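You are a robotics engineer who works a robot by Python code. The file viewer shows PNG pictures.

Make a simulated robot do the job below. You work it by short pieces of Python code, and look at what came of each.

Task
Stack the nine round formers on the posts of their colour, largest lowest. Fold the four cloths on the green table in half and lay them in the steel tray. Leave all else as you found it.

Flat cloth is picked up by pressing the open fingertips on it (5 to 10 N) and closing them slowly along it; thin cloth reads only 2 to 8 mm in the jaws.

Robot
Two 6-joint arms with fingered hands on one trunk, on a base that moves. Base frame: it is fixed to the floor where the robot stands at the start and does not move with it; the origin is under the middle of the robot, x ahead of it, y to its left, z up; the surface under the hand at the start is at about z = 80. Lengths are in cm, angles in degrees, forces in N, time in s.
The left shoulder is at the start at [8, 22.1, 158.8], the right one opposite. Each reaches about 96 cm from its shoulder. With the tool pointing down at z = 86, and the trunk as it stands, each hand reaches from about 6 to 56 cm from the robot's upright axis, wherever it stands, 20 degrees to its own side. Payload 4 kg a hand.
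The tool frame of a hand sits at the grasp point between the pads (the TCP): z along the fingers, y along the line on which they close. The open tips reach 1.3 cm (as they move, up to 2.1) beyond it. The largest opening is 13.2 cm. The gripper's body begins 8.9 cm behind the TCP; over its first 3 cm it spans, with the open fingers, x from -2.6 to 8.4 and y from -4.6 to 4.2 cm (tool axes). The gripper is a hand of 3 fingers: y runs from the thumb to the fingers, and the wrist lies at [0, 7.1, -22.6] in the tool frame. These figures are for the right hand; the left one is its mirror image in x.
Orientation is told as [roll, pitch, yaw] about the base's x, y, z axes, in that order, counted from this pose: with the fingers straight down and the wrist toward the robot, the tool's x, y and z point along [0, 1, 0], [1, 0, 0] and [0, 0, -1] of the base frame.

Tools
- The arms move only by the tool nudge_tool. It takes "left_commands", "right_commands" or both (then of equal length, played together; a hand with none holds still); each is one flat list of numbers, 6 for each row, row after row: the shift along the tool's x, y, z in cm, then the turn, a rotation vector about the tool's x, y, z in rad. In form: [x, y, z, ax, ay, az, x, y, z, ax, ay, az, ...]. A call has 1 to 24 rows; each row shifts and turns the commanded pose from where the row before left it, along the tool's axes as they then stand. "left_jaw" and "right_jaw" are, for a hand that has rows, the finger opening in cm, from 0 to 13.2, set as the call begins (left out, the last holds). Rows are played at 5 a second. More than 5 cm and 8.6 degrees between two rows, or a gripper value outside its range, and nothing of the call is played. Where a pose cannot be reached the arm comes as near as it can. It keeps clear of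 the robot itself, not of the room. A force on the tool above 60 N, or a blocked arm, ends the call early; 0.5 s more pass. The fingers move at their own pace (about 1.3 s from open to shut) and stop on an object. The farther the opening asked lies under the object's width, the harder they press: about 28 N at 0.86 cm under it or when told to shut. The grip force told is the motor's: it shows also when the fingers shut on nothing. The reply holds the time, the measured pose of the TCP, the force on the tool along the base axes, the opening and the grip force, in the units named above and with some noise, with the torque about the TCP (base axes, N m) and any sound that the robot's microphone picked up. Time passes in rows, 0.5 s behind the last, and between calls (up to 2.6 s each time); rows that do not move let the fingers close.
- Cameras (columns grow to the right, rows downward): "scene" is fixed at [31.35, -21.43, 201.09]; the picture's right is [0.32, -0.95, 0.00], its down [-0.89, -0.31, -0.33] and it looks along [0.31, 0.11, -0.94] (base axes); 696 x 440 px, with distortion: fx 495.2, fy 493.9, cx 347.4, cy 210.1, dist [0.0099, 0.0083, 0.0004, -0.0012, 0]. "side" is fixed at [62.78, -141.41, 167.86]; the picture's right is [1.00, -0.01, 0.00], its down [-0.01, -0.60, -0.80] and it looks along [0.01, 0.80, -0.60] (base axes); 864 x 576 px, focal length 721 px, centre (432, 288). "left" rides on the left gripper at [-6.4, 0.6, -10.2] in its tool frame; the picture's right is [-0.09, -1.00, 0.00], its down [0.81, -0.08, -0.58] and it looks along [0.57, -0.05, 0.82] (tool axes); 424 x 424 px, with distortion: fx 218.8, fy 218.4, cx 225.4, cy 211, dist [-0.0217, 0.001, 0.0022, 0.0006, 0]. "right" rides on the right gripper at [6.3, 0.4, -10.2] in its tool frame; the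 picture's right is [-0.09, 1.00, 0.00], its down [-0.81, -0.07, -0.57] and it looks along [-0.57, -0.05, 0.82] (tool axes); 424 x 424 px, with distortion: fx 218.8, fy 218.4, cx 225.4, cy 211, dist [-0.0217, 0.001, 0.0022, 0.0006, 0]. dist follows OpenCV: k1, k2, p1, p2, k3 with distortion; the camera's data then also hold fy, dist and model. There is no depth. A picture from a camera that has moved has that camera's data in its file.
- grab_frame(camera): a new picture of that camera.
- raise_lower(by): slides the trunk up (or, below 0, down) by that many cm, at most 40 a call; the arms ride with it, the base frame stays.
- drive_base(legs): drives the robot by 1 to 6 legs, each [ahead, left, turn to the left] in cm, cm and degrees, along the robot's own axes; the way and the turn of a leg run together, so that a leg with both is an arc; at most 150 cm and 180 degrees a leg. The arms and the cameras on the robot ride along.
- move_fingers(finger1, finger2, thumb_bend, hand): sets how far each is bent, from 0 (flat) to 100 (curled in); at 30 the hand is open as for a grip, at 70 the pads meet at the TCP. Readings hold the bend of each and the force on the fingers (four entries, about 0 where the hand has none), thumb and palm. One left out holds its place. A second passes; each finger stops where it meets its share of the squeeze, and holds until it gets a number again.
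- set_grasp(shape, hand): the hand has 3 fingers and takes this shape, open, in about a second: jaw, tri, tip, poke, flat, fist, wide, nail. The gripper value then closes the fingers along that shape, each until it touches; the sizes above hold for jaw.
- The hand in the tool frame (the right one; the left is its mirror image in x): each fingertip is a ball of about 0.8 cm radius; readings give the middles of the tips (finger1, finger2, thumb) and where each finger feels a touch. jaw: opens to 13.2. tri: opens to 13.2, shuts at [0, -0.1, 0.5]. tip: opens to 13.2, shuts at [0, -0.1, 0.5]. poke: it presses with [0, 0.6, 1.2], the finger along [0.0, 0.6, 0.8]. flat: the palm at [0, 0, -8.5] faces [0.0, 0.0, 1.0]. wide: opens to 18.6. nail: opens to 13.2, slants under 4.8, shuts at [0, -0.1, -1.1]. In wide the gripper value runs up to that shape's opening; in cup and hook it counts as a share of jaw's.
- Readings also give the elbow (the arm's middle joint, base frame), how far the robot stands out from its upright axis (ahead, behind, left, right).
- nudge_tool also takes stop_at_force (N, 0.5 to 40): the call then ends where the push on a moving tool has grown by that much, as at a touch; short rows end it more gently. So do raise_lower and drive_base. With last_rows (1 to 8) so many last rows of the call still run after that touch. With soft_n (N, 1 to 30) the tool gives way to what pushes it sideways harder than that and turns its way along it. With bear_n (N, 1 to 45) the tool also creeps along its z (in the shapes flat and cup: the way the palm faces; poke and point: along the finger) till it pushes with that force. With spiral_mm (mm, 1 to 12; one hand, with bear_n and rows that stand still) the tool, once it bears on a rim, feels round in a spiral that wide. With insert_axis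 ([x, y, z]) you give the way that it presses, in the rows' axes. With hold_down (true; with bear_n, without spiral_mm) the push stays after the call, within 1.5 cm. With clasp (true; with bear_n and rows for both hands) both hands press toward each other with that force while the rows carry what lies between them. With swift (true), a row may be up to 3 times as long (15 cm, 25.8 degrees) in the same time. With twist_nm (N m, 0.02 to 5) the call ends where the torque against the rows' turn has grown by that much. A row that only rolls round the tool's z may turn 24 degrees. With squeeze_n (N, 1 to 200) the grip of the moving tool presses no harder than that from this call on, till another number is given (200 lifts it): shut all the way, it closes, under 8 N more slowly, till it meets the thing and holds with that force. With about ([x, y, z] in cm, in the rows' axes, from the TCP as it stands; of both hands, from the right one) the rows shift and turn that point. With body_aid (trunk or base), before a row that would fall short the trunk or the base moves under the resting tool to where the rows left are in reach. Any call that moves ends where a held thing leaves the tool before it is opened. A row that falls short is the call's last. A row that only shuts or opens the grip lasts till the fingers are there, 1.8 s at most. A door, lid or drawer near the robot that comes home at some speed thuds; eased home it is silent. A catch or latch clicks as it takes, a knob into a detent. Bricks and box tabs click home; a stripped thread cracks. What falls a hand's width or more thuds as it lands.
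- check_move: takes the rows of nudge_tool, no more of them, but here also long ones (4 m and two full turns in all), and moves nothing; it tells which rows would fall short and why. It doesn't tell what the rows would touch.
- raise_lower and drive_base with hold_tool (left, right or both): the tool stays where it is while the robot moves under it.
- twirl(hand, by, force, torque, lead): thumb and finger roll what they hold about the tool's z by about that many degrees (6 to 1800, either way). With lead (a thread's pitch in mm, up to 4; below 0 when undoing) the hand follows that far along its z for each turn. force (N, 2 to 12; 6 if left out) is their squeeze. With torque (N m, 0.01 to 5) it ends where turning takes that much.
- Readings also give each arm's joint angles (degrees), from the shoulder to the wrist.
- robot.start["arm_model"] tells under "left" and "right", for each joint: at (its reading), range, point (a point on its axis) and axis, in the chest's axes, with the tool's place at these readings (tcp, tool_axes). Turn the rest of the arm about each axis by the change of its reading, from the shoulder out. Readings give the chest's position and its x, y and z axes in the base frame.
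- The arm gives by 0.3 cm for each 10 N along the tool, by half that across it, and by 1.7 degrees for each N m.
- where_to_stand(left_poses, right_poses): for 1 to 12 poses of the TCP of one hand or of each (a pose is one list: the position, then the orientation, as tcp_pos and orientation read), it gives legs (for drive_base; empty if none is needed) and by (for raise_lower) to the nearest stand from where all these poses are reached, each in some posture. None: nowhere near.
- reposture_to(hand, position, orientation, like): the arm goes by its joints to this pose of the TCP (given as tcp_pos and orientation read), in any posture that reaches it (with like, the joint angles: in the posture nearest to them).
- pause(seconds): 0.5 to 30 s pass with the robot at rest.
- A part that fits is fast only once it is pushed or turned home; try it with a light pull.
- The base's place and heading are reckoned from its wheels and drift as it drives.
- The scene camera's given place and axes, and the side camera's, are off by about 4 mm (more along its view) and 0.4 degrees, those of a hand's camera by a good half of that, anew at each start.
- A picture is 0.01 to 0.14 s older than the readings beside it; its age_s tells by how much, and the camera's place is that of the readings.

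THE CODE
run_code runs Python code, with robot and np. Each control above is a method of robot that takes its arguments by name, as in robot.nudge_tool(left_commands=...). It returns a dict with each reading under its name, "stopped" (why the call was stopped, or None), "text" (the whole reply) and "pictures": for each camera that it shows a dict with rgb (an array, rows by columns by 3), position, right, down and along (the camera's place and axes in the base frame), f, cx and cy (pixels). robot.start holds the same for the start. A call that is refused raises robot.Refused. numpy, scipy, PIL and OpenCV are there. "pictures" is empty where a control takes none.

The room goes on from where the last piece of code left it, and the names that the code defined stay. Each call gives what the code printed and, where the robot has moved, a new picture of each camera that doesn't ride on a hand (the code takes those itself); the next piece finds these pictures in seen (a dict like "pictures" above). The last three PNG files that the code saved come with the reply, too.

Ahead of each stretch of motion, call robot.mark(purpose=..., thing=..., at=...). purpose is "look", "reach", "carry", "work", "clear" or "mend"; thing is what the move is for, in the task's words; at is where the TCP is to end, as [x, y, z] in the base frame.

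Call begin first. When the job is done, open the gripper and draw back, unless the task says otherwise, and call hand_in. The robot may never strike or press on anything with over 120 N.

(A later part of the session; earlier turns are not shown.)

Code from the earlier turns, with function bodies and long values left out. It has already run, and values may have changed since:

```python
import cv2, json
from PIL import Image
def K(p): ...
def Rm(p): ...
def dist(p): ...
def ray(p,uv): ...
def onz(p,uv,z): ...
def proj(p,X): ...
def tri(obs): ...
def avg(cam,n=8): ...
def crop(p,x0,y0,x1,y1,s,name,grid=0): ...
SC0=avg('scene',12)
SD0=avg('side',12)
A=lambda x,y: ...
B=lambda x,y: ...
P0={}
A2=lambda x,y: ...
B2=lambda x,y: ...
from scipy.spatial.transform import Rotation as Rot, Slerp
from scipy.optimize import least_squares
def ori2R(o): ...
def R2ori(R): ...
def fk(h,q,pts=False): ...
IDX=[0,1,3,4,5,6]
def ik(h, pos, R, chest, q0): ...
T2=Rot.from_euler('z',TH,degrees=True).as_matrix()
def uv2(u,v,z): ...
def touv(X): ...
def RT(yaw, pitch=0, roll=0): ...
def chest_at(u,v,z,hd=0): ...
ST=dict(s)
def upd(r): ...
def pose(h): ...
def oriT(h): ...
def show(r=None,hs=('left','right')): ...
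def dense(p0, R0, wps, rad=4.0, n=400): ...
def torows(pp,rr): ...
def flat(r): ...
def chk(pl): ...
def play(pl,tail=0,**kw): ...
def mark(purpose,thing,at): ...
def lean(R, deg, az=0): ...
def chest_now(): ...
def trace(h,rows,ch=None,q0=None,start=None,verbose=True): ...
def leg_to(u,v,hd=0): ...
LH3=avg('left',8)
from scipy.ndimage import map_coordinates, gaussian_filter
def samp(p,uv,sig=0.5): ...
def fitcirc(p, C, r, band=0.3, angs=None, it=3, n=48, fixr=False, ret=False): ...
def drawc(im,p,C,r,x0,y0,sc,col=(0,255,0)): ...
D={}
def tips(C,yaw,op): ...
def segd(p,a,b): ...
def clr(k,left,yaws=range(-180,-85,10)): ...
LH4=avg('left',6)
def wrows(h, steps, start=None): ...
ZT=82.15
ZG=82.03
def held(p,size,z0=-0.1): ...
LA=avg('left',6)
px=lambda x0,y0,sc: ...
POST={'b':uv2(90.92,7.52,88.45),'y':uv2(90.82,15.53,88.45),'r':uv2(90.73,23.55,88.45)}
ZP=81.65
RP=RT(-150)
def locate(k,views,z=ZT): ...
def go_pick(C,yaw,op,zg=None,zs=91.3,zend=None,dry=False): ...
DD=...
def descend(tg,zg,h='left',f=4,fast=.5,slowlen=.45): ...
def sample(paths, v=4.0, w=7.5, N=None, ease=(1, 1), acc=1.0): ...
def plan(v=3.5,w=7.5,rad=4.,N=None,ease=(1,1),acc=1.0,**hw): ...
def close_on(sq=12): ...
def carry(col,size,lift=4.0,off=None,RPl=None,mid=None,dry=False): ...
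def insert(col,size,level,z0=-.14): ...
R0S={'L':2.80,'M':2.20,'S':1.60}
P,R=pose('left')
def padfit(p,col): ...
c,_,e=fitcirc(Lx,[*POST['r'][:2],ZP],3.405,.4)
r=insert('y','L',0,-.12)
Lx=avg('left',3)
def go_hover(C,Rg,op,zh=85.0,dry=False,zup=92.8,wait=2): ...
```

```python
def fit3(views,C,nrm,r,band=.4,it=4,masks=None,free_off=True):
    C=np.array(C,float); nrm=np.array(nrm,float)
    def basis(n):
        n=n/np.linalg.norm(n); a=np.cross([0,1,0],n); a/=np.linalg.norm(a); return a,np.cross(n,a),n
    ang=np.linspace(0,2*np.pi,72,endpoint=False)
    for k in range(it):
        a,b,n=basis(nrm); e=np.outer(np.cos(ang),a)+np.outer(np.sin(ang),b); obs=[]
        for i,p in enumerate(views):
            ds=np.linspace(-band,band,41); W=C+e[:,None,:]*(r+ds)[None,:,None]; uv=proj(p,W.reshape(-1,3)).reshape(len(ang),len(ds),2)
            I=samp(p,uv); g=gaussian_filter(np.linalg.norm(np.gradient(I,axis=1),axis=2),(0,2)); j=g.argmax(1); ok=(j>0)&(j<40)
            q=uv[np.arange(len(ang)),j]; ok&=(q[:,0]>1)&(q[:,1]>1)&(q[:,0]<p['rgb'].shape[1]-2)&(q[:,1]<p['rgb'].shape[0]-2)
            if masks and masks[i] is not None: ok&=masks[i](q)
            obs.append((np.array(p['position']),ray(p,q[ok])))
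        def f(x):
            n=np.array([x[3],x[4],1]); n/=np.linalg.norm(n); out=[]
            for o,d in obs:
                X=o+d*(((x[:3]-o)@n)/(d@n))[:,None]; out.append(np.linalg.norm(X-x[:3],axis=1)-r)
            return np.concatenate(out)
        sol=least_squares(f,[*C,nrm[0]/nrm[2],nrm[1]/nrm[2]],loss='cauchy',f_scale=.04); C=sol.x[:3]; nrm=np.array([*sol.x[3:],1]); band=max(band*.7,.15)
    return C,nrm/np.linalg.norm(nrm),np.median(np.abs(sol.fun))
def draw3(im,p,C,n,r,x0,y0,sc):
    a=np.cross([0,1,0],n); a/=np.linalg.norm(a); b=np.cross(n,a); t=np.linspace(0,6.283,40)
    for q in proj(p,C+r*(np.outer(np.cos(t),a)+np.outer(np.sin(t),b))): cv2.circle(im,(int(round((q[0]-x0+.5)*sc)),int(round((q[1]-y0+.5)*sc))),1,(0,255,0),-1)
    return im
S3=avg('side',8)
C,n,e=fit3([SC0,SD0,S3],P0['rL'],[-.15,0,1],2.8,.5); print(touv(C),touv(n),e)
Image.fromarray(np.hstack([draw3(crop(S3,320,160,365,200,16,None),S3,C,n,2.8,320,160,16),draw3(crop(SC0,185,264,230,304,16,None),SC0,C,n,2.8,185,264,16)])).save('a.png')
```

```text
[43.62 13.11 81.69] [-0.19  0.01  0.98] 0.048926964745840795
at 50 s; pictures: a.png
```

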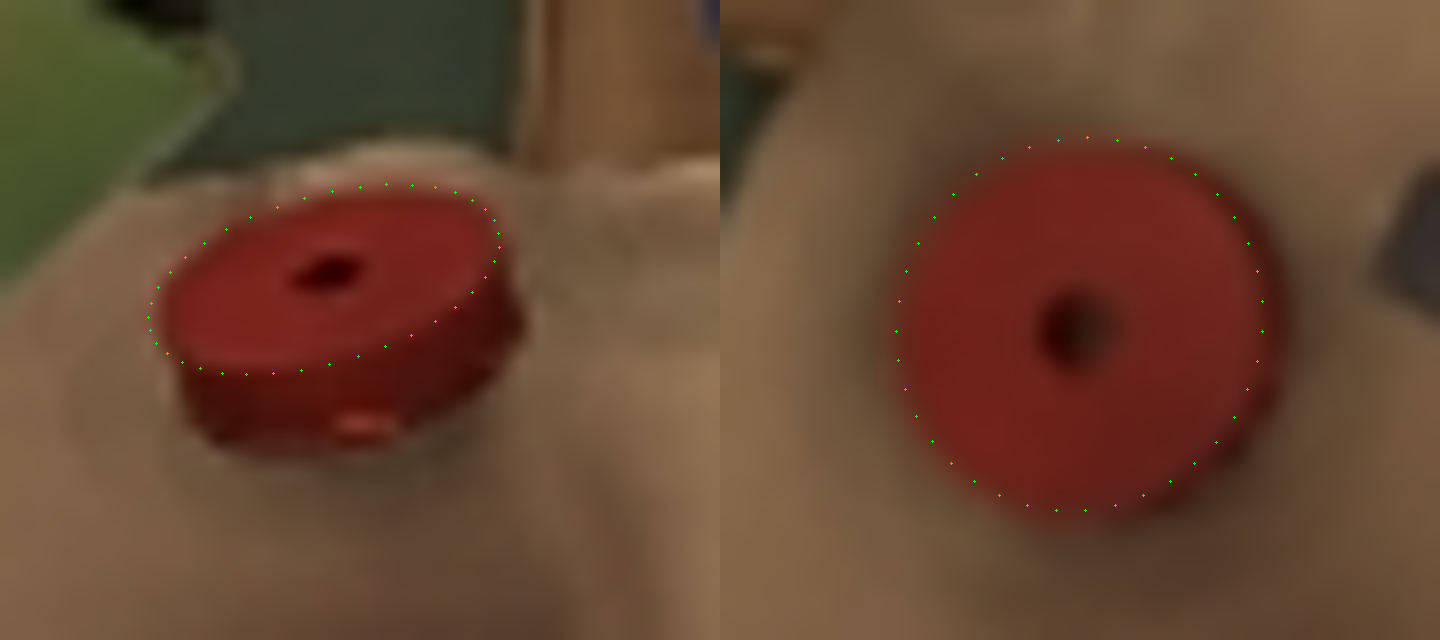

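```python
for y in(-95,-105,-115,-125):
    Rg=lean(RT(y),10); out=[]
    for dz in(0,3,6):
        q,e=ik('left',uv2(43.3,13.1,82.1)-Rg[:,2]*dz,Rg,chest_now(),[-40,-20,0,135,-40,-100,-100]); out.append((q[IDX].round().tolist(),round(e,2)))
    print(y,out)
```

```text
-95 [([-45.0, -25.0, 132.0, -40.0, -115.0, -64.0], np.float64(2.75)), ([-44.0, -27.0, 138.0, -40.0, -115.0, -67.0], np.float64(3.82)), ([-44.0, -29.0, 143.0, -40.0, -115.0, -69.0], np.float64(4.88))]
-105 [([-49.0, -24.0, 132.0, -44.0, -115.0, -71.0], np.float64(1.39)), ([-48.0, -26.0, 137.0, -44.0, -115.0, -74.0], np.float64(2.46)), ([-47.0, -27.0, 143.0, -44.0, -115.0, -77.0], np.float64(3.54))]
-115 [([-52.0, -24.0, 131.0, -48.0, -115.0, -78.0], np.float64(0.0)), ([-52.0, -25.0, 137.0, -48.0, -115.0, -81.0], np.float64(0.99)), ([-51.0, -26.0, 142.0, -48.0, -115.0, -85.0], np.float64(2.08))]
-125 [([-54.0, -26.0, 132.0, -49.0, -109.0, -84.0], np.float64(0.0)), ([-55.0, -25.0, 137.0, -50.0, -113.0, -88.0], np.float64(0.0)), ([-55.0, -25.0, 142.0, -51.0, -115.0, -92.0], np.float64(0.53))]
at 50 s; pictures: none, as the robot has not moved
```

```python
def go_hover(top,Rg,op,dh=2.9,dry=False,zup=92.6,wait=1,v=3.8,hi=3.5):
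    p,R=pose('left'); g=np.array(top,float)-Rg@np.array([0,-.04,dh])
    wps=[(np.array([p[0],p[1],zup]),R,2.2),(g+[0,0,hi],Rg,3.0),(g,Rg)]
    pl=np.vstack([np.zeros((wait,6)),plan(v=v,left=wps)['left']])
    Q,E=trace('left',pl); print(len(pl),'rows')
    if dry or max(E)>.05 or len(pl)>24: return None
    return play({'left':pl},left_jaw=op)
Rg=lean(RT(-132),9)
mark('reach','large red former',uv2(43.3,13.1,82.2))
r=go_hover(uv2(43.3,13.1,82.15),Rg,7.0,dh=3.2,hi=2.5); show(r,['left'])
Lr=avg('left',6); C,n,e=fit3([Lr],uv2(43.3,13.1,82.15),T2@[-.17,0,1],2.8,.5); print(touv(C),touv(n),e)
im=crop(Lr,100,60,350,260,5,None); draw3(im,Lr,C,n,2.8,100,60,5); draw3(im,Lr,C,n,.6,100,60,5); Image.fromarray(im).save('h.png')
```

```text
left min [ -55.  -26.   47.  -50. -110. -139.] max [-12.  44. 141. -26. -62. -94.] end [ -55.  -26.  138.  -49. -109.  -94.] maxstep 9.0 err 0.0
24 rows
t=56.8 left uv [42.68 13.25 85.31] ori [   6.6    6.1 -131.9] F [0.8, 0.1, 0.5] w 6.89 grip 0.0 ff [0.0, 0.1, 0.0, 0.0, 0.1, 0.0] tips [[-1.21, 4.21, 0.48], [1.21, 4.26, 0.54], [-0.06, -4.25, 0.41]] q [-55.0, -26.1, 0.0, 138.3, -49.9, -109.1, -93.8]
[43.26 13.16 82.17] [-0.19  0.03  0.98] 0.010350919474450881
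at 57 s; pictures: scene, side, h.png
```

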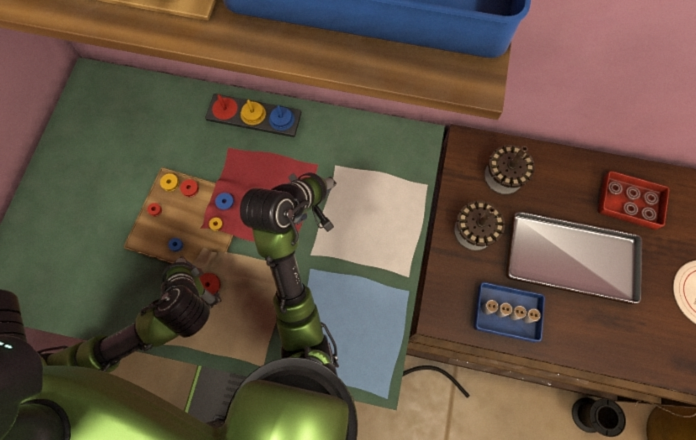

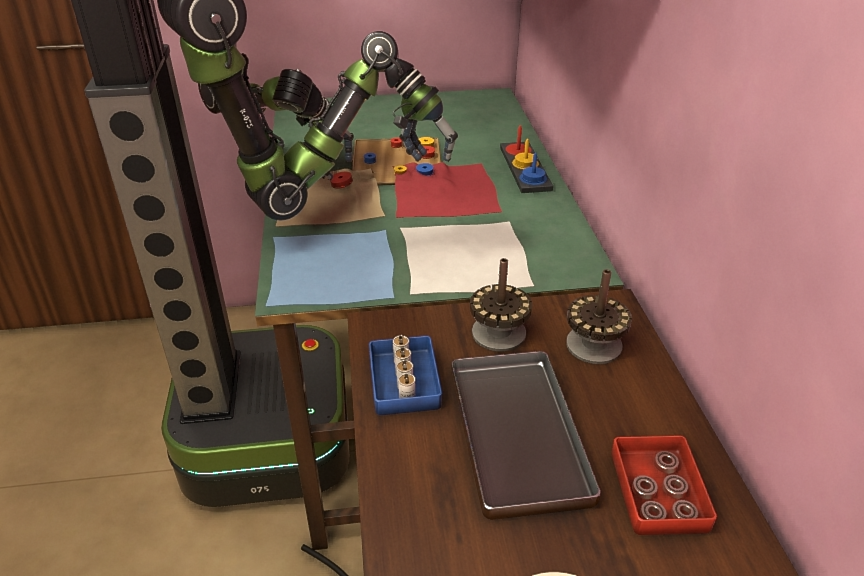

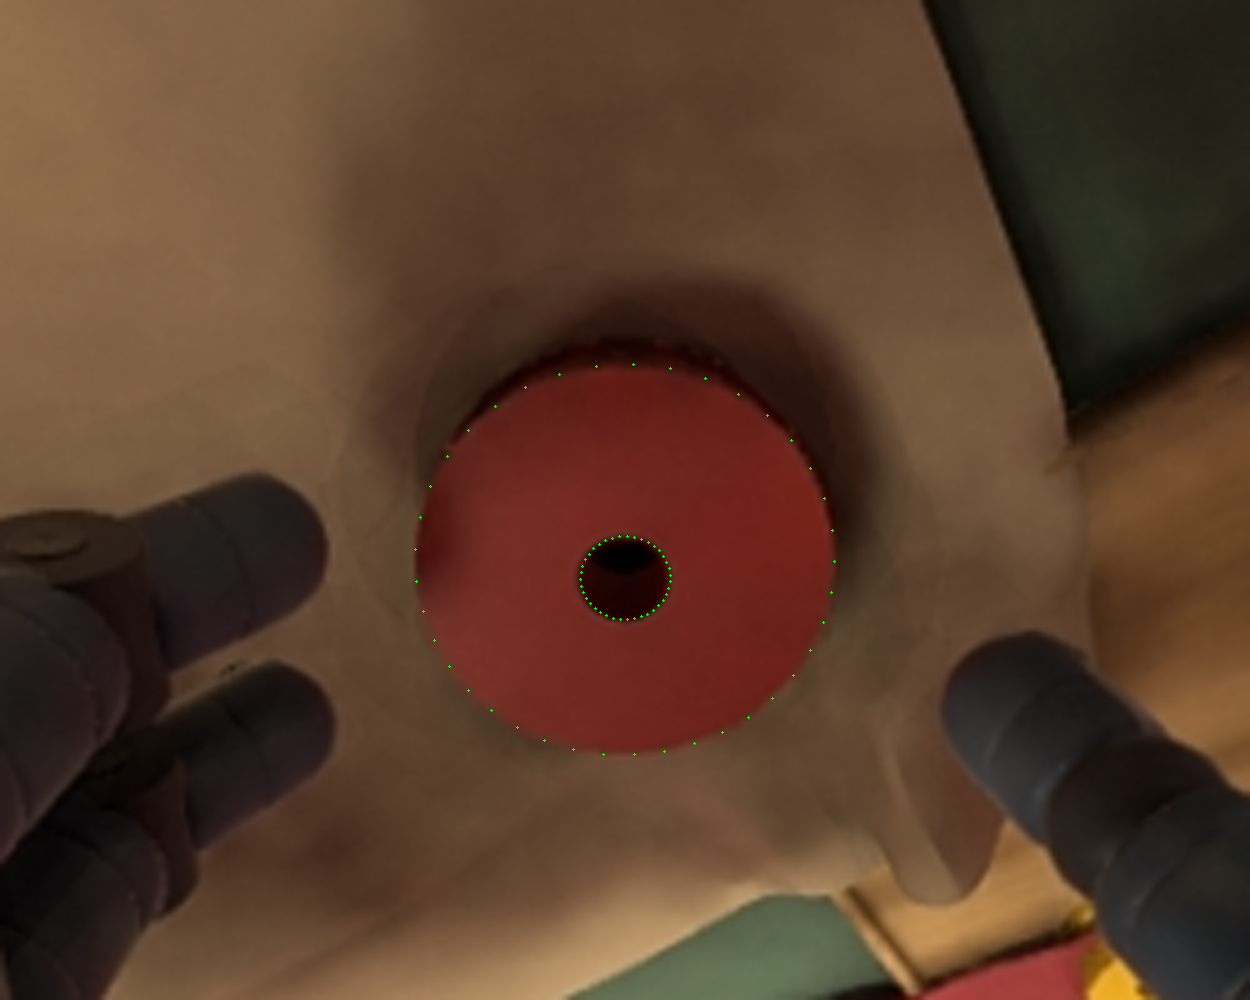

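```python
def align(R,zdir):
    z=R[:,2]; ax=np.cross(z,zdir); sn=np.linalg.norm(ax)
    return R if sn<1e-9 else Rot.from_rotvec(ax/sn*np.arcsin(sn)).as_matrix()@R
p,R=pose('left'); Rg=align(R,-n); g=C+n*0.05-Rg@np.array([0,-.04,0])
pl=plan(v=.5,w=1,rad=.3,acc=.15,left=[(g+n*2.2,Rg),(g,Rg)]); trace('left',pl['left']); print(len(pl['left']))
r=play(pl,stop_at_force=4); show(r,['left'])
if not r['stopped']:
    r=close_on(); show(r,['left'])
Lr=avg('left',6); p,R=pose('left'); C2,n2,e=fit3([Lr],C,n,2.8,.4); print(R.T@(C2-p),R.T@n2,e)
im=crop(Lr,100,60,350,260,5,None); draw3(im,Lr,C2,n2,2.8,100,60,5); Image.fromarray(im).save('h.png')
```

```text
left min [ -54.  -28.  134.  -49. -107.  -93.] max [ -53.  -27.  138.  -48. -102.  -88.] end [ -53.  -28.  134.  -48. -102.  -88.] maxstep 1.0 err 0.0
9
t=58.9 left uv [43.27 13.05 82.26] ori [   9.4    5.6 -132. ] F [-0.3, 0.1, 0.1] w 6.89 grip 0.0 ff [0.0, 0.1, 0.0, 0.0, 0.0, 0.0] tips [[-1.21, 4.21, 0.48], [1.21, 4.26, 0.54], [-0.06, -4.25, 0.41]] q [-54.0, -28.5, 0.0, 134.4, -47.8, -102.0, -87.6]
t=60.6 left uv [43.26 13.12 82.18] ori [   9.4    5.6 -132. ] F [0.7, 1.2, 0.3] w 4.76 grip 11.7 ff [5.1, 5.4, 0.0, 0.1, 10.4, 0.0] tips [[-1.12, 3.13, 0.56], [1.15, 3.26, 0.47], [-0.04, -3.31, 0.39]] q [-54.1, -28.6, 0.0, 134.3, -47.8, -101.9, -87.5]
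[-0.04 -0.17 -0.06] [ 0.02  0.01 -1.  ] 0.011369539297154674
at 61 s; pictures: scene, side, h.png
```

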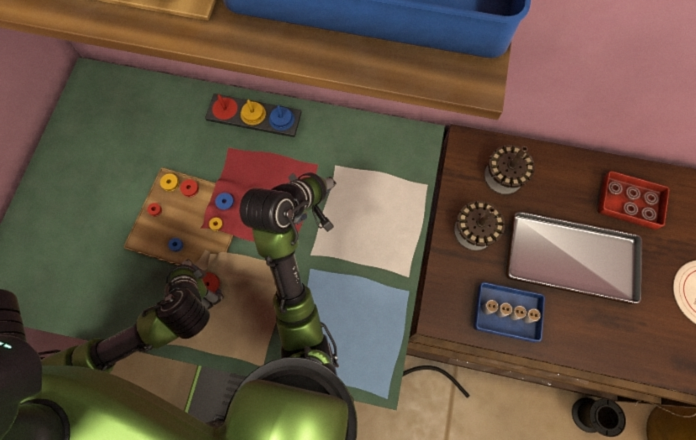

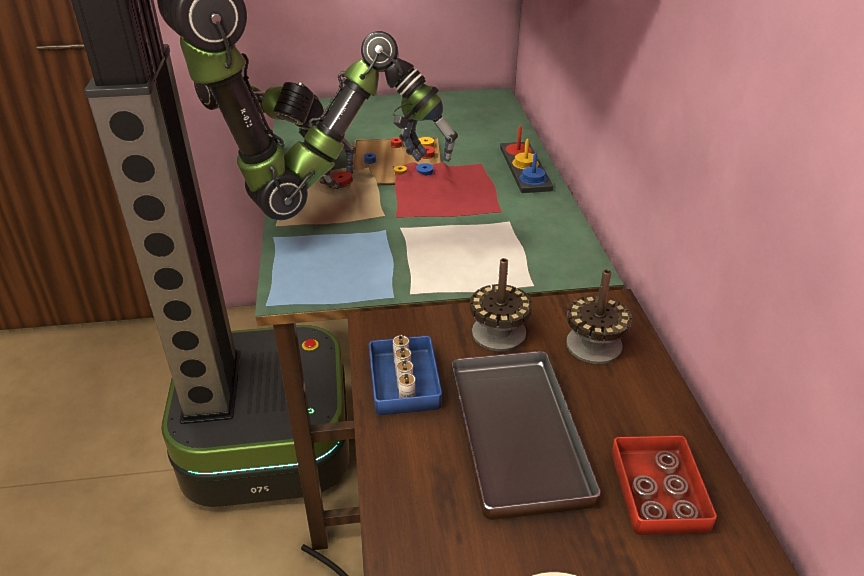

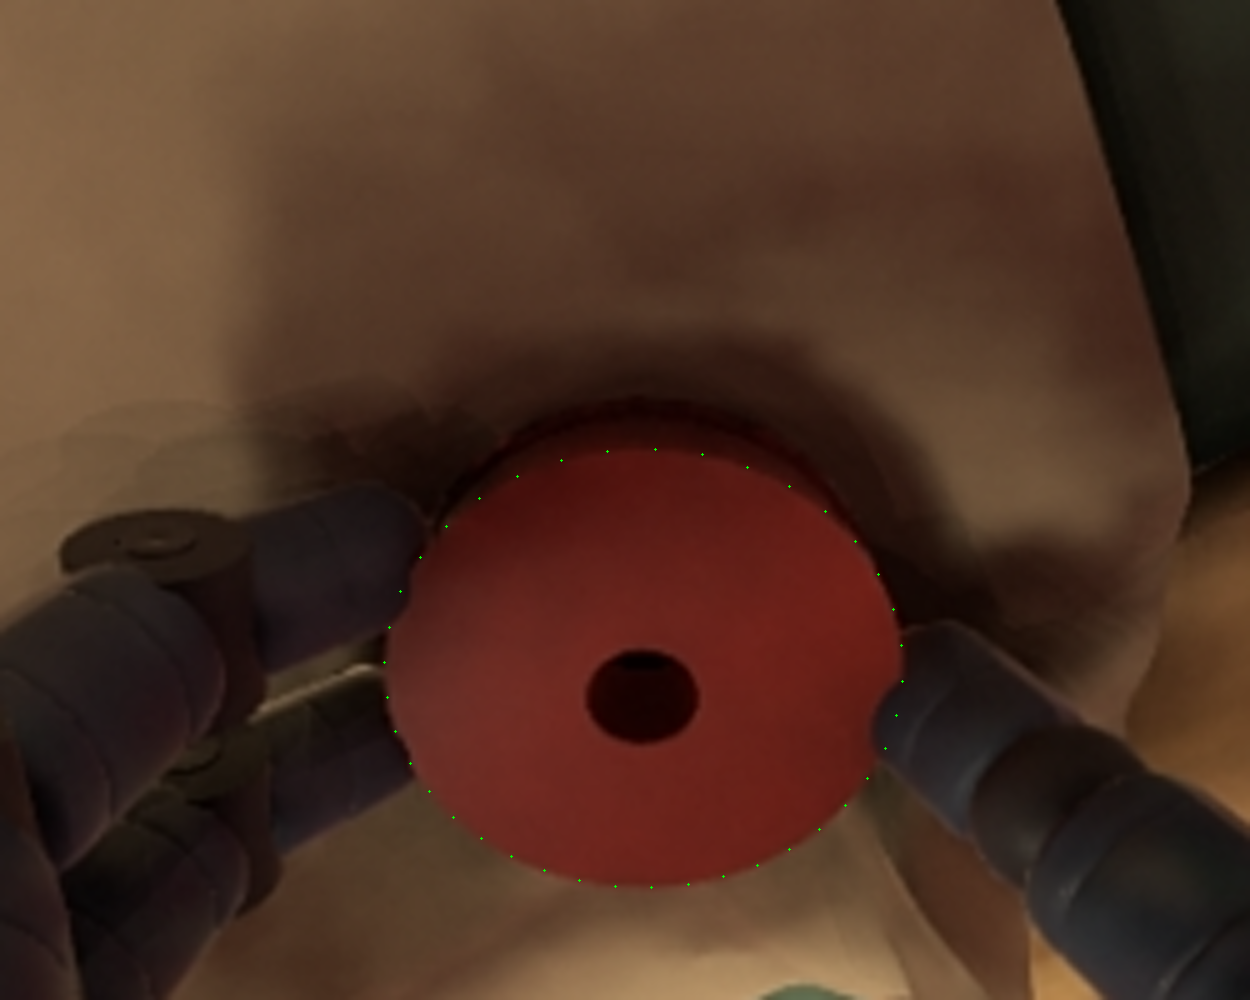

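```python
mark('carry','large red former',[*POST['r'][:2],83.2])
r=carry('r','L',lift=5.0,off=np.array([-.02,-.1,0]),mid=lean(RT(-137),9)); show(r,['left'])
Lx=avg('left',5); p,R=pose('left'); C2,n2,e=fit3([Lx],p,[0,0,1],2.8,.4); print(R.T@(C2-p),R.T@n2,touv(n2),e)
c,_,e=padfit(Lx,'r'); print('pad',touv(c),e,touv(POST['r']))
crop(Lx,60,60,400,300,4,'h.png',20)
```

```text
left min [ -53.  -28.   63.  -49. -105. -148.] max [ -4.  43. 140. -22. -72. -90.] end [  -4.   43.   63.  -22.  -72. -146.] maxstep 8.0 err 0.0
21 rows
t=65.2 left uv [90.63 23.54 90.79] ori [   0.     0.  -149.8] F [-0.2, -0.1, -1.0] w 4.73 grip 12.0 ff [5.9, 6.3, 0.1, 0.1, 11.4, 0.0] tips [[-1.12, 3.13, 0.56], [1.15, 3.26, 0.47], [-0.04, -3.31, 0.39]] q [-4.5, 41.7, 0.0, 65.0, -22.3, -73.1, -145.7]
[-0.05 -0.19 -0.02] [ 0.02  0.01 -1.  ] [ 0.   -0.02  1.  ] 0.01212778867460007
pad [90.75 23.49 81.65] 0.008769277276359531 [90.76 23.52 88.45]
at 65 s; pictures: scene, side, h.png
```

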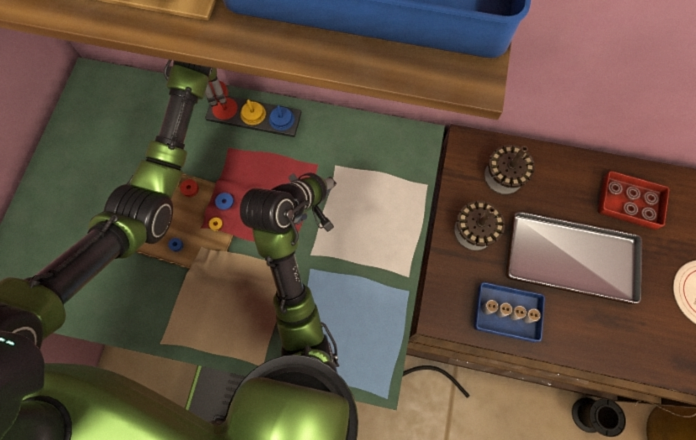

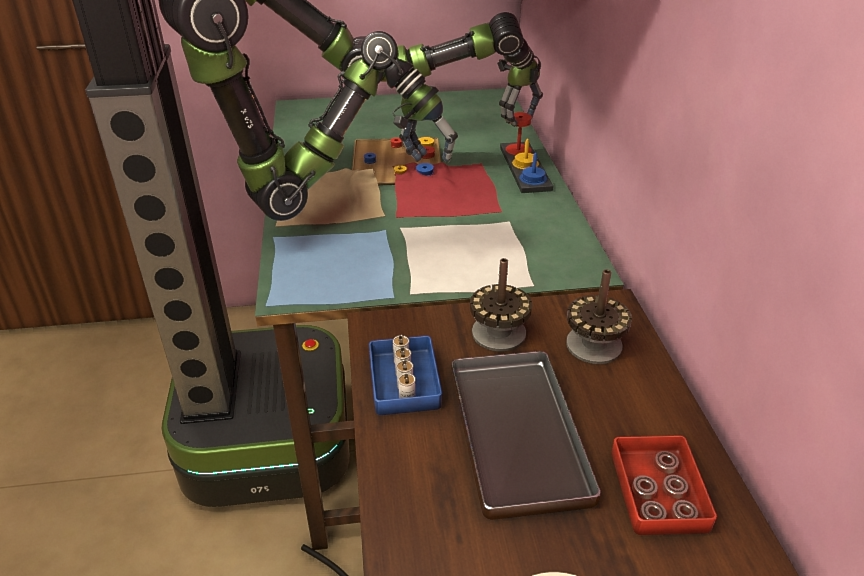

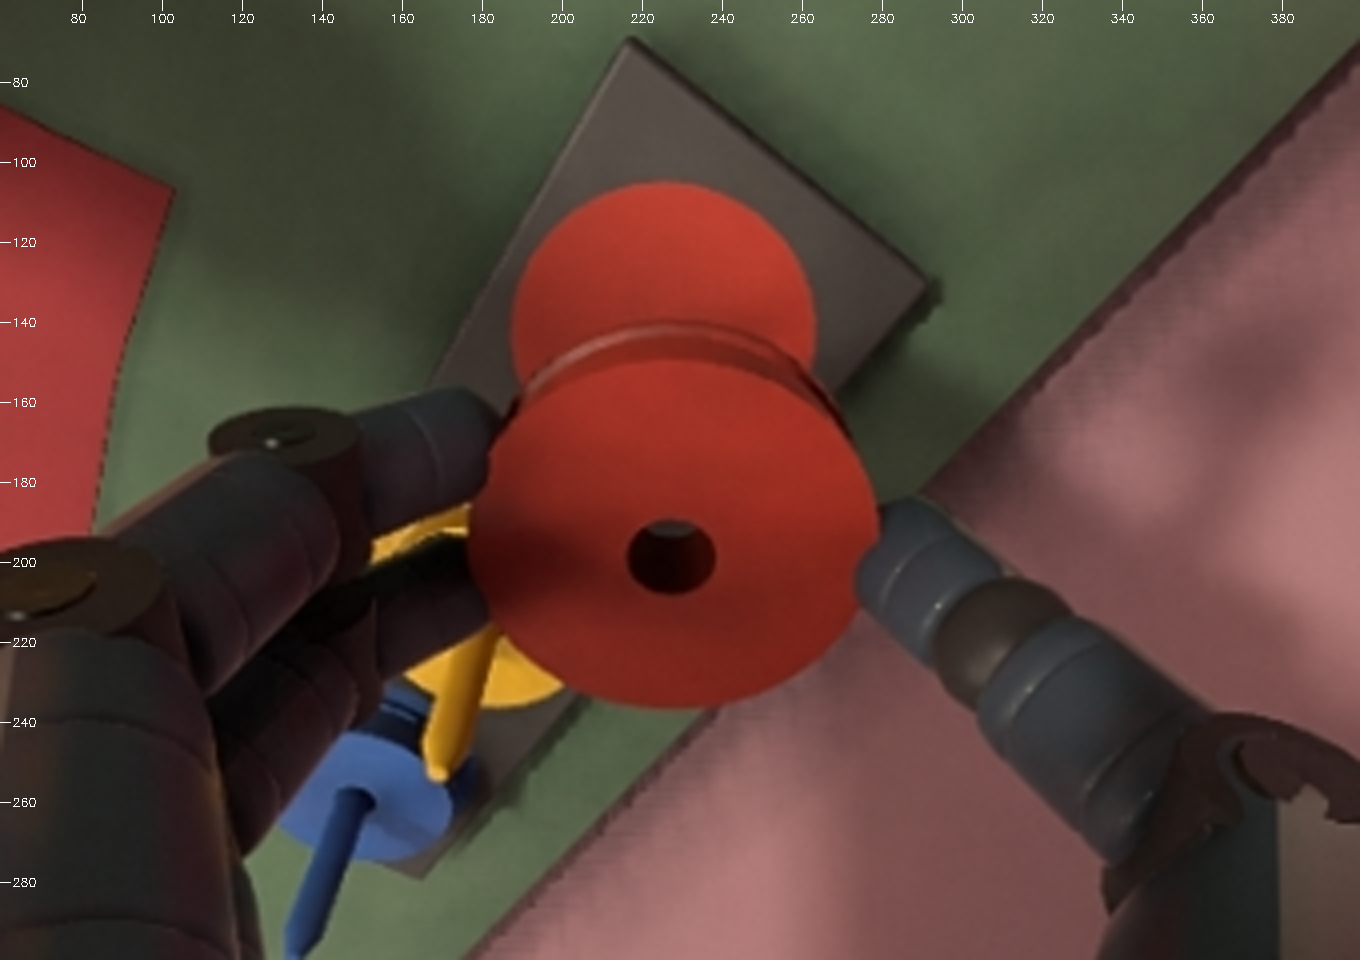

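```python
POST['r'][:2]=uv2(90.755,23.50,0)[:2]
r=insert('r','L',0,-.03)
Lx=avg('left',3); crop(Lx,60,60,400,300,4,'h.png',20)
print('rim junction',[(touv(x[0]),x[1]) for x in [tri([(LH3,(251,267)),(LH4,(244,320)),(LA,(137,64))])]])
rim={n:touv(onz(LH3,uv,81.0)) for n,uv in {'nl_out':(213,46),'nl_in':(212.5,53),'near_in':(131,155),'left_in':(328,190),'far_in':(252,266),'far_in2':(298,234),'right_in':(130,244),'right_in2':(152,257)}.items()}
print(rim, touv(onz(LA,(136,58),81.0)),touv(onz(LA,(164,4),81.0)),touv(onz(LA,(172,4),81.0)))
RIMS=[(rim['nl_in'],rim['near_in']),(rim['nl_in'],rim['left_in']),(rim['far_in'],rim['far_in2']),(rim['right_in'],rim['right_in2'])]
for k in DD: D[k]=uv2(*DD[k],ZT)
order=['yM','rM','bM','bS','yS','rS']
for i,k in enumerate(order): clr(k,order[i:])
clr('rM',['yM','rS','bM']); clr('yM',['rS'])
crop(LH4,230,230,370,335,10,'a.png',10)
```

```text
held [-0.07 -0.2  -0.03] 2.782 [-0.05 -0.18 -0.03] 0.014
scaled [-0.03 -0.2   0.04]
corr [-0.02 -0.17  0.  ]
t=69.2 left uv [90.61 23.35 83.28] ori [   0.     0.  -149.8] F [0.2, 0.4, -0.7] w 4.73 grip 12.1 ff [6.0, 6.2, 0.1, 0.0, 11.5, 0.0] tips [[-1.12, 3.13, 0.56], [1.15, 3.26, 0.47], [-0.04, -3.31, 0.39]] q [-4.7, 40.5, 0.0, 54.7, -24.2, -62.5, -140.6]
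aim z 83.29
rim junction [(array([69.19, 19.4 , 80.66]), [array([0. , 0.5]), array([ 0.9, -1. ]), array([-1.3,  0.5])])]
{'nl_out': array([47.87, 36.73, 81.  ]), 'nl_in': array([48.14, 36.34, 81.  ]), 'near_in': array([47.14, 24.07, 81.  ]), 'left_in': array([66.27, 34.94, 81.  ]), 'far_in': array([68.76, 19.99, 81.  ]), 'far_in2': array([68.96, 28.43, 81.  ]), 'right_in': array([52.9 , 12.32, 81.  ]), 'right_in2': array([56.5 , 12.02, 81.  ])} [69.12 19.93 81.  ] [69.49 24.38 81.  ] [69.99 24.73 81.  ]
yM -180:1.9/0.6 -170:1.7/0.5 -160:1.0/0.4 -150:0.4/0.1 -140:-0.3/-0.3 -130:-0.8/-0.8 -120:-1.2/-0.3 -110:-1.3/-0.5 -100:-1.0/-0.6 -90:-0.9/-0.6
rM -180:4.4/0.3 -170:4.8/0.3 -160:4.8/0.1 -150:4.3/-0.2 -140:3.9/-0.6 -130:3.6/-0.6 -120:3.4/-0.0 -110:3.5/0.5 -100:3.7/1.1 -90:3.5/0.4
bM -180:0.4/-0.5 -170:0.1/-0.4 -160:0.1/-0.2 -150:0.4/0.0 -140:0.9/-0.1 -130:1.5/-0.3 -120:2.1/-0.4 -110:2.8/-0.5 -100:3.4/-0.4 -90:4.0/-0.3
bS -180:6.7/0.2 -170:6.7/0.1 -160:6.3/0.1 -150:6.1/0.1 -140:5.9/0.3 -130:5.9/0.6 -120:6.0/0.9 -110:6.2/1.3 -100:5.8/1.8 -90:5.5/2.3
yS -180:9.0/1.8 -170:9.0/1.3 -160:9.0/0.9 -150:9.0/0.6 -140:9.0/0.3 -130:9.0/0.1 -120:9.0/0.0 -110:9.0/0.1 -100:9.0/0.2 -90:9.0/0.2
rS -180:9.0/1.4 -170:9.0/1.6 -160:9.0/1.1 -150:9.0/0.7 -140:9.0/0.3 -130:9.0/-0.1 -120:9.0/-0.3 -110:9.0/-0.5 -100:9.0/-0.6 -90:9.0/-0.6
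rM -180:2.8/0.3 -170:2.8/0.3 -160:2.2/0.1 -150:1.6/-0.2 -140:0.9/-0.6 -130:0.3/-0.6 -120:-0.3/-0.0 -110:-0.8/0.5 -100:-1.1/1.1 -90:-1.1/0.4
yM -180:1.9/0.6 -170:1.8/0.5 -160:1.9/0.4 -150:2.2/0.1 -140:2.7/-0.3 -130:3.3/-0.8 -120:3.9/-0.3 -110:4.5/-0.5 -100:5.2/-0.6 -90:5.8/-0.6
at 69 s; pictures: scene, side, h.png, a.png
```

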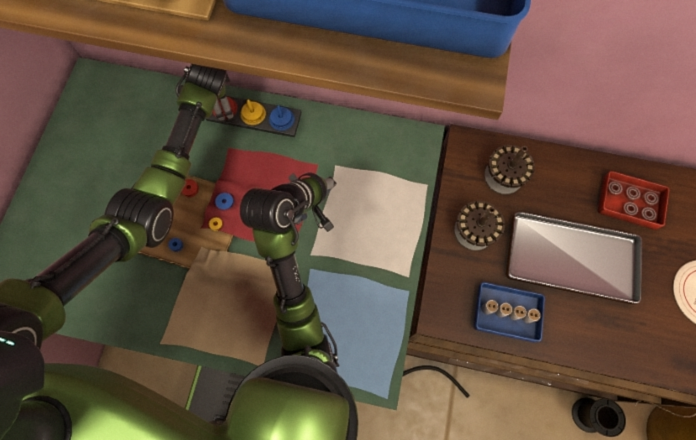

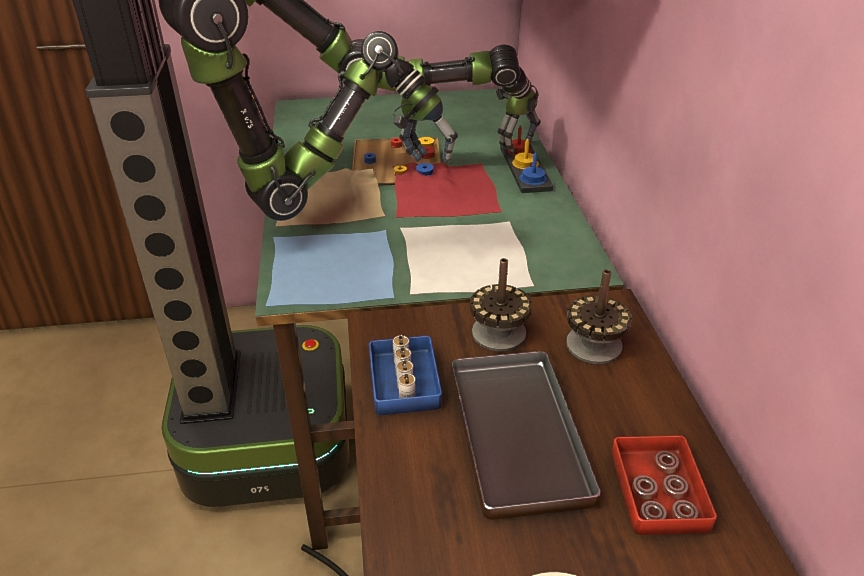

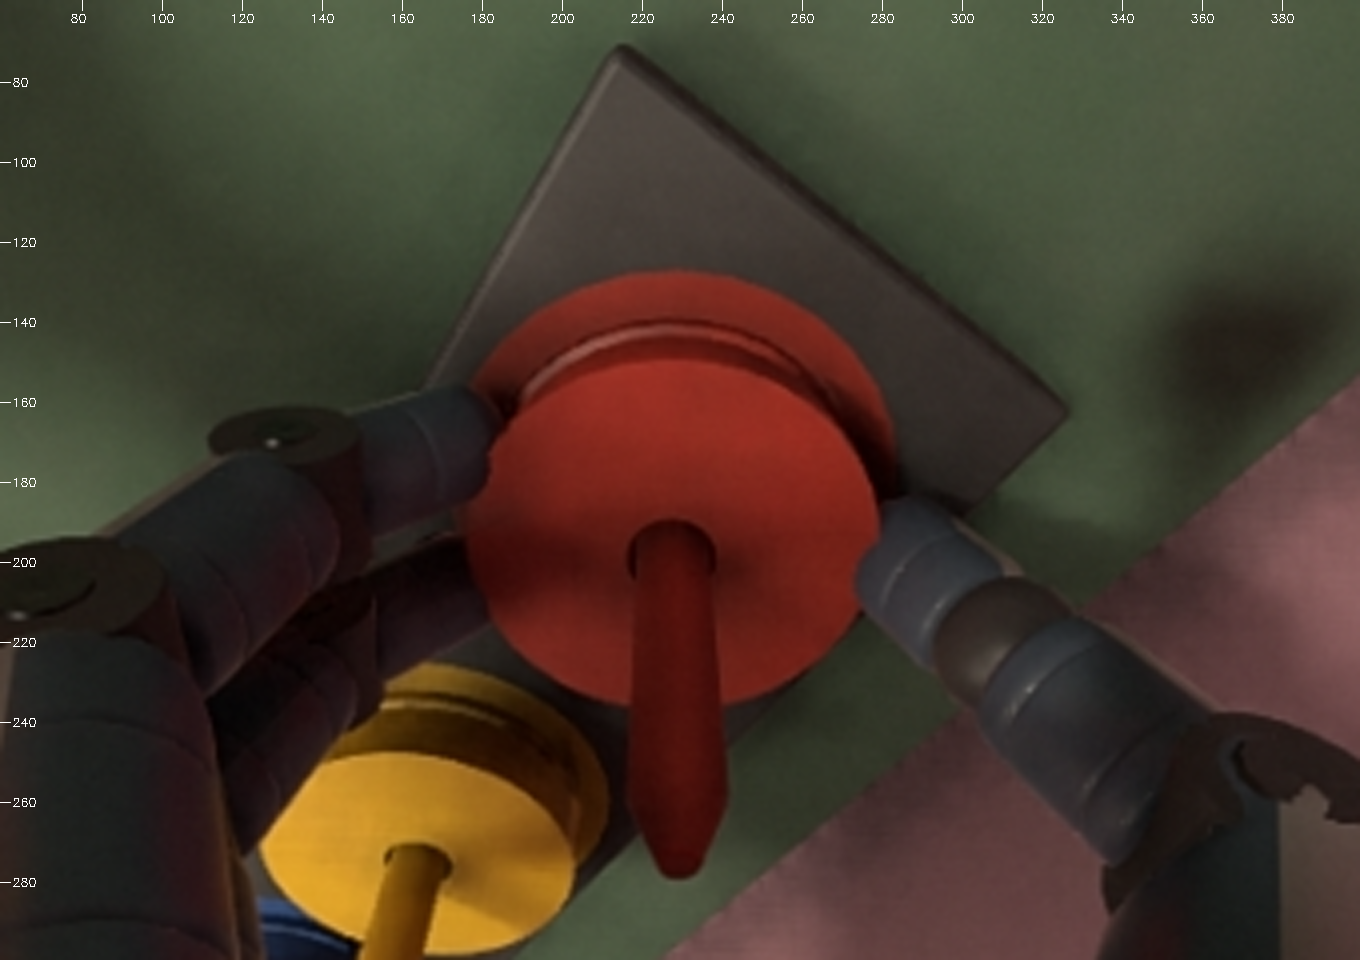

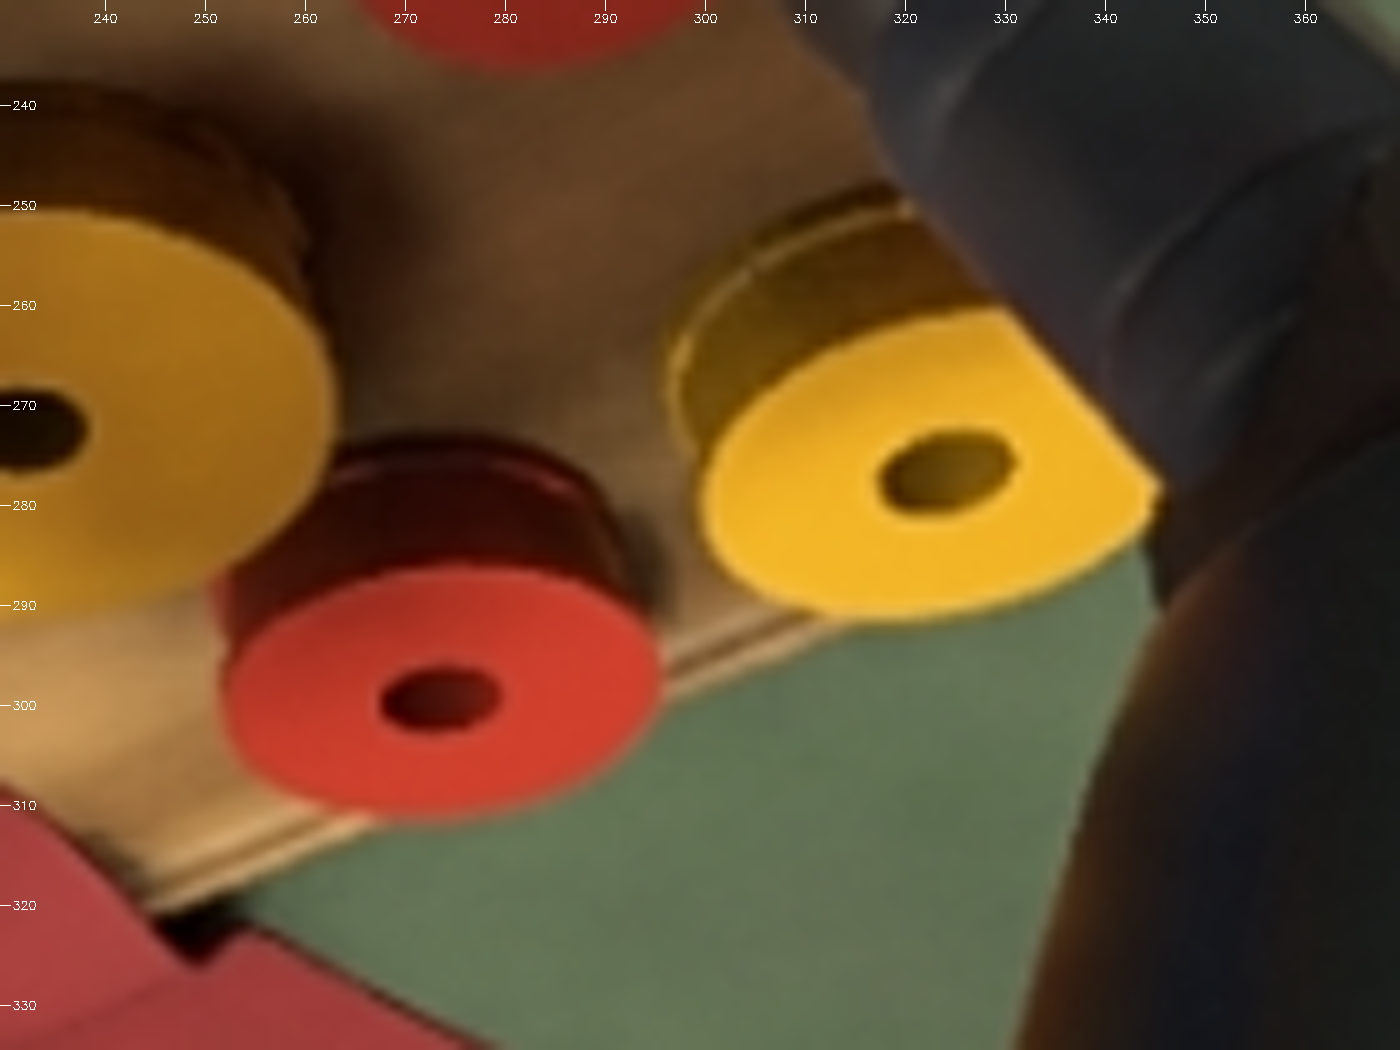

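```python
mark('reach','middle red former',uv2(*DD['rM'],ZG))
r=go_hover(uv2(*DD['rM'],ZT),RT(-134),6.2,dh=2.6); show(r,['left'])
Lx=avg('left',4); crop(Lx,60,60,400,300,4,'h.png',20); hh=held(Lx,'M',pose('left')[0][2]-ZT); print(hh)
```

```text
left min [  -6.    4.   53.  -30.  -93. -146.] max [  -4.   42.  114.  -22.  -62. -135.] end [  -6.    4.  112.  -30.  -89. -135.] maxstep 8.0 err 0.0
18 rows
t=74.1 left uv [66.34 25.59 84.7 ] ori [   0.2    0.  -133.9] F [0.6, -0.2, 0.2] w 6.14 grip 0.0 ff [0.0, 0.1, 0.0, 0.0, 0.0, 0.0] tips [[-1.21, 3.88, 0.5], [1.23, 3.86, 0.58], [-0.04, -3.96, 0.45]] q [-6.1, 3.8, 0.0, 112.4, -30.2, -88.7, -135.1]
(array([ 0.02, -0.02,  2.55]), np.float64(2.2009029530533843), array([ 0.03, -0.02,  2.55]), np.float64(0.6063844285443988), np.float64(0.011260301824702168))
at 74 s; pictures: scene, side, h.png
```

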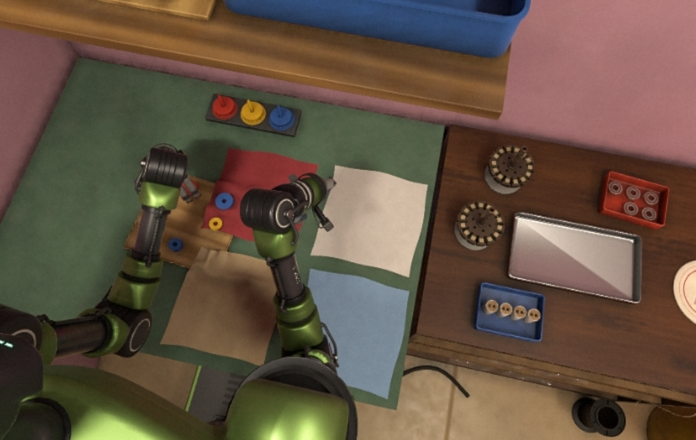

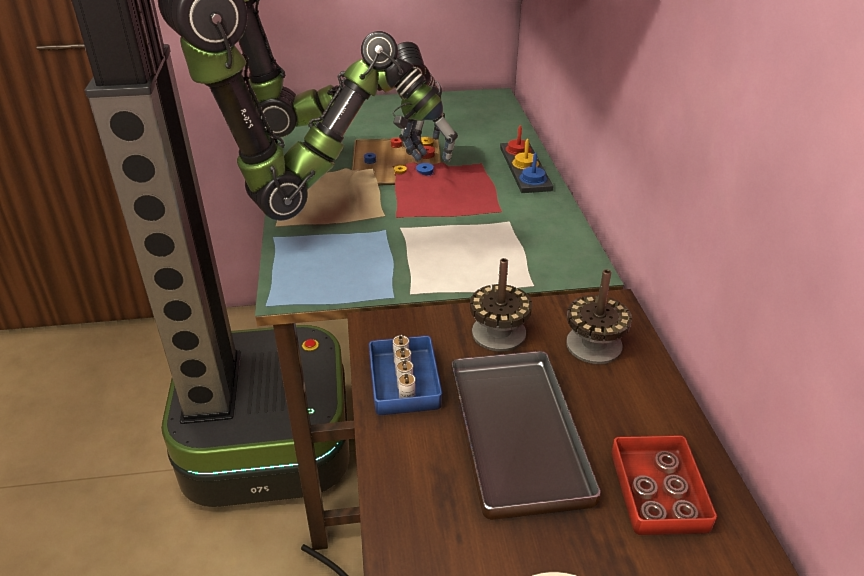

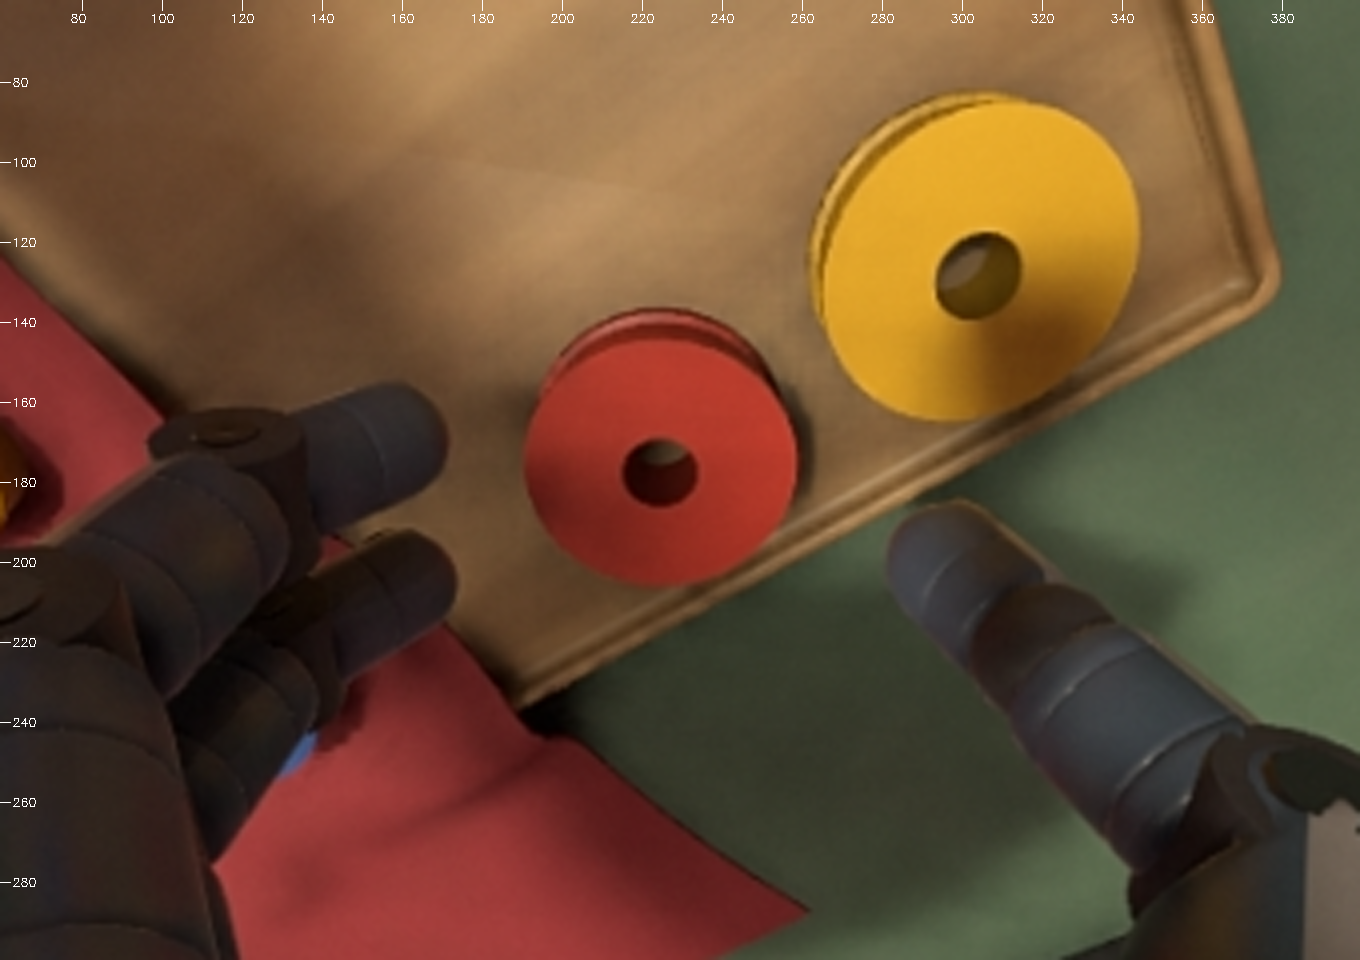

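```python
c,rr,e=fitcirc(Lx,uv2(*DD['yM'],ZT),2.2,.3); DD['yM']=tuple(touv(c)[:2]); print('yM',DD['yM'],rr)
print('rim',[touv(onz(Lx,px(60,60,4)(*q),80.9)) for q in[(1255,290),(900,482),(560,675),(1215,130)]])
def descend(tg,zg,h='left',f=4,fast=.5,slowlen=.45,**kw):
    p,R=pose(h); d=np.array([tg[0]-p[0],tg[1]-p[1],0]); L=p[2]-zg; n=max(2,int(np.ceil((L-slowlen)/fast)))
    dz=-(L-slowlen)/n
    steps=[d*.6+[0,0,dz],d*.4+[0,0,dz]]+[[0,0,dz]]*(n-2)+[[0,0,-slowlen*.6],[0,0,-slowlen*.4]]
    return play({h:wrows(h,steps)},stop_at_force=f,**kw)
def pick(size,op=None,zg=ZG,zt=ZT):
    Lp=avg('left',3); P,R=pose('left'); hh=held(Lp,size,P[2]-zt); print('seen',hh); assert hh[4]<.03 and abs(hh[1]-R0S[size])<.08
    c=P+R@hh[0]; r=descend(c-R@np.array([0,-.05,0]),zg,**({'left_jaw':op} if op else {})); show(r,['left'])
    if r['stopped']: return False
    r=close_on(); show(r,['left']); Lp=avg('left',3); hh=held(Lp,size,pose('left')[0][2]-zt); print('held',hh)
    return abs(hh[1]-R0S[size])<.08 and hh[4]<.03 and ST['left_finger_force']>8 and ST['left_width']>2*R0S[size]-1.5
if pick('M',5.2,zg=82.06):
    mark('carry','middle red former',[*POST['r'][:2],84.7])
    r=carry('r','M'); show(r,['left'])
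Lx=avg('left',3); crop(Lx,60,60,400,300,4,'h.png',20)
```

```text
yM (np.float64(66.76497912416941), np.float64(31.04413026349495)) 2.198087687371177
rim [array([70.18, 34.55, 80.9 ]), array([69.67, 28.43, 80.9 ]), array([69.21, 20.66, 80.9 ]), array([67.52, 34.83, 80.9 ])]
seen (array([ 0.02, -0.02,  2.55]), np.float64(2.1992864380628685), array([ 0.03, -0.02,  2.55]), np.float64(0.60642607579826), np.float64(0.010452199440024068))
t=76.0 left uv [66.33 25.54 82.08] ori [   0.2    0.  -133.8] F [-0.2, -0.2, 0.0] w 5.25 grip 0.1 ff [0.0, 0.0, 0.0, 0.0, 0.1, 0.0] tips [[-1.18, 3.41, 0.47], [1.27, 3.4, 0.53], [0.01, -3.47, 0.39]] q [-6.1, 2.6, 0.0, 109.3, -30.4, -85.0, -132.8]
t=77.4 left uv [66.33 25.54 82.04] ori [   0.2    0.  -133.8] F [-0.1, 0.2, -0.1] w 3.72 grip 12.1 ff [5.0, 5.3, 0.0, 0.0, 10.3, 0.0] tips [[-1.24, 2.55, 0.52], [1.21, 2.67, 0.53], [0.04, -2.69, 0.33]] q [-6.1, 2.6, 0.0, 109.3, -30.4, -84.9, -132.8]
held (array([ 0.02, -0.08, -0.11]), np.float64(2.2086752347277616), array([ 0.02, -0.07, -0.11]), np.float64(0.6105990536274638), np.float64(0.01149679411726967))
left min [  -6.    3.   63.  -30.  -89. -151.] max [  -4.   43.  113.  -21.  -72. -134.] end [  -4.   42.   63.  -22.  -72. -146.] maxstep 8.0 err 0.0
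14 rows
t=80.7 left uv [90.79 23.32 90.68] ori [  -0.1    0.2 -150.2] F [-0.1, -0.1, -0.7] w 3.74 grip 12.7 ff [5.5, 5.8, 0.0, 0.0, 11.2, 0.0] tips [[-1.21, 2.48, 0.61], [1.21, 2.67, 0.53], [0.04, -2.69, 0.33]] q [-4.7, 41.9, 0.0, 64.5, -22.3, -72.6, -145.8]
at 81 s; pictures: scene, side, h.png
```

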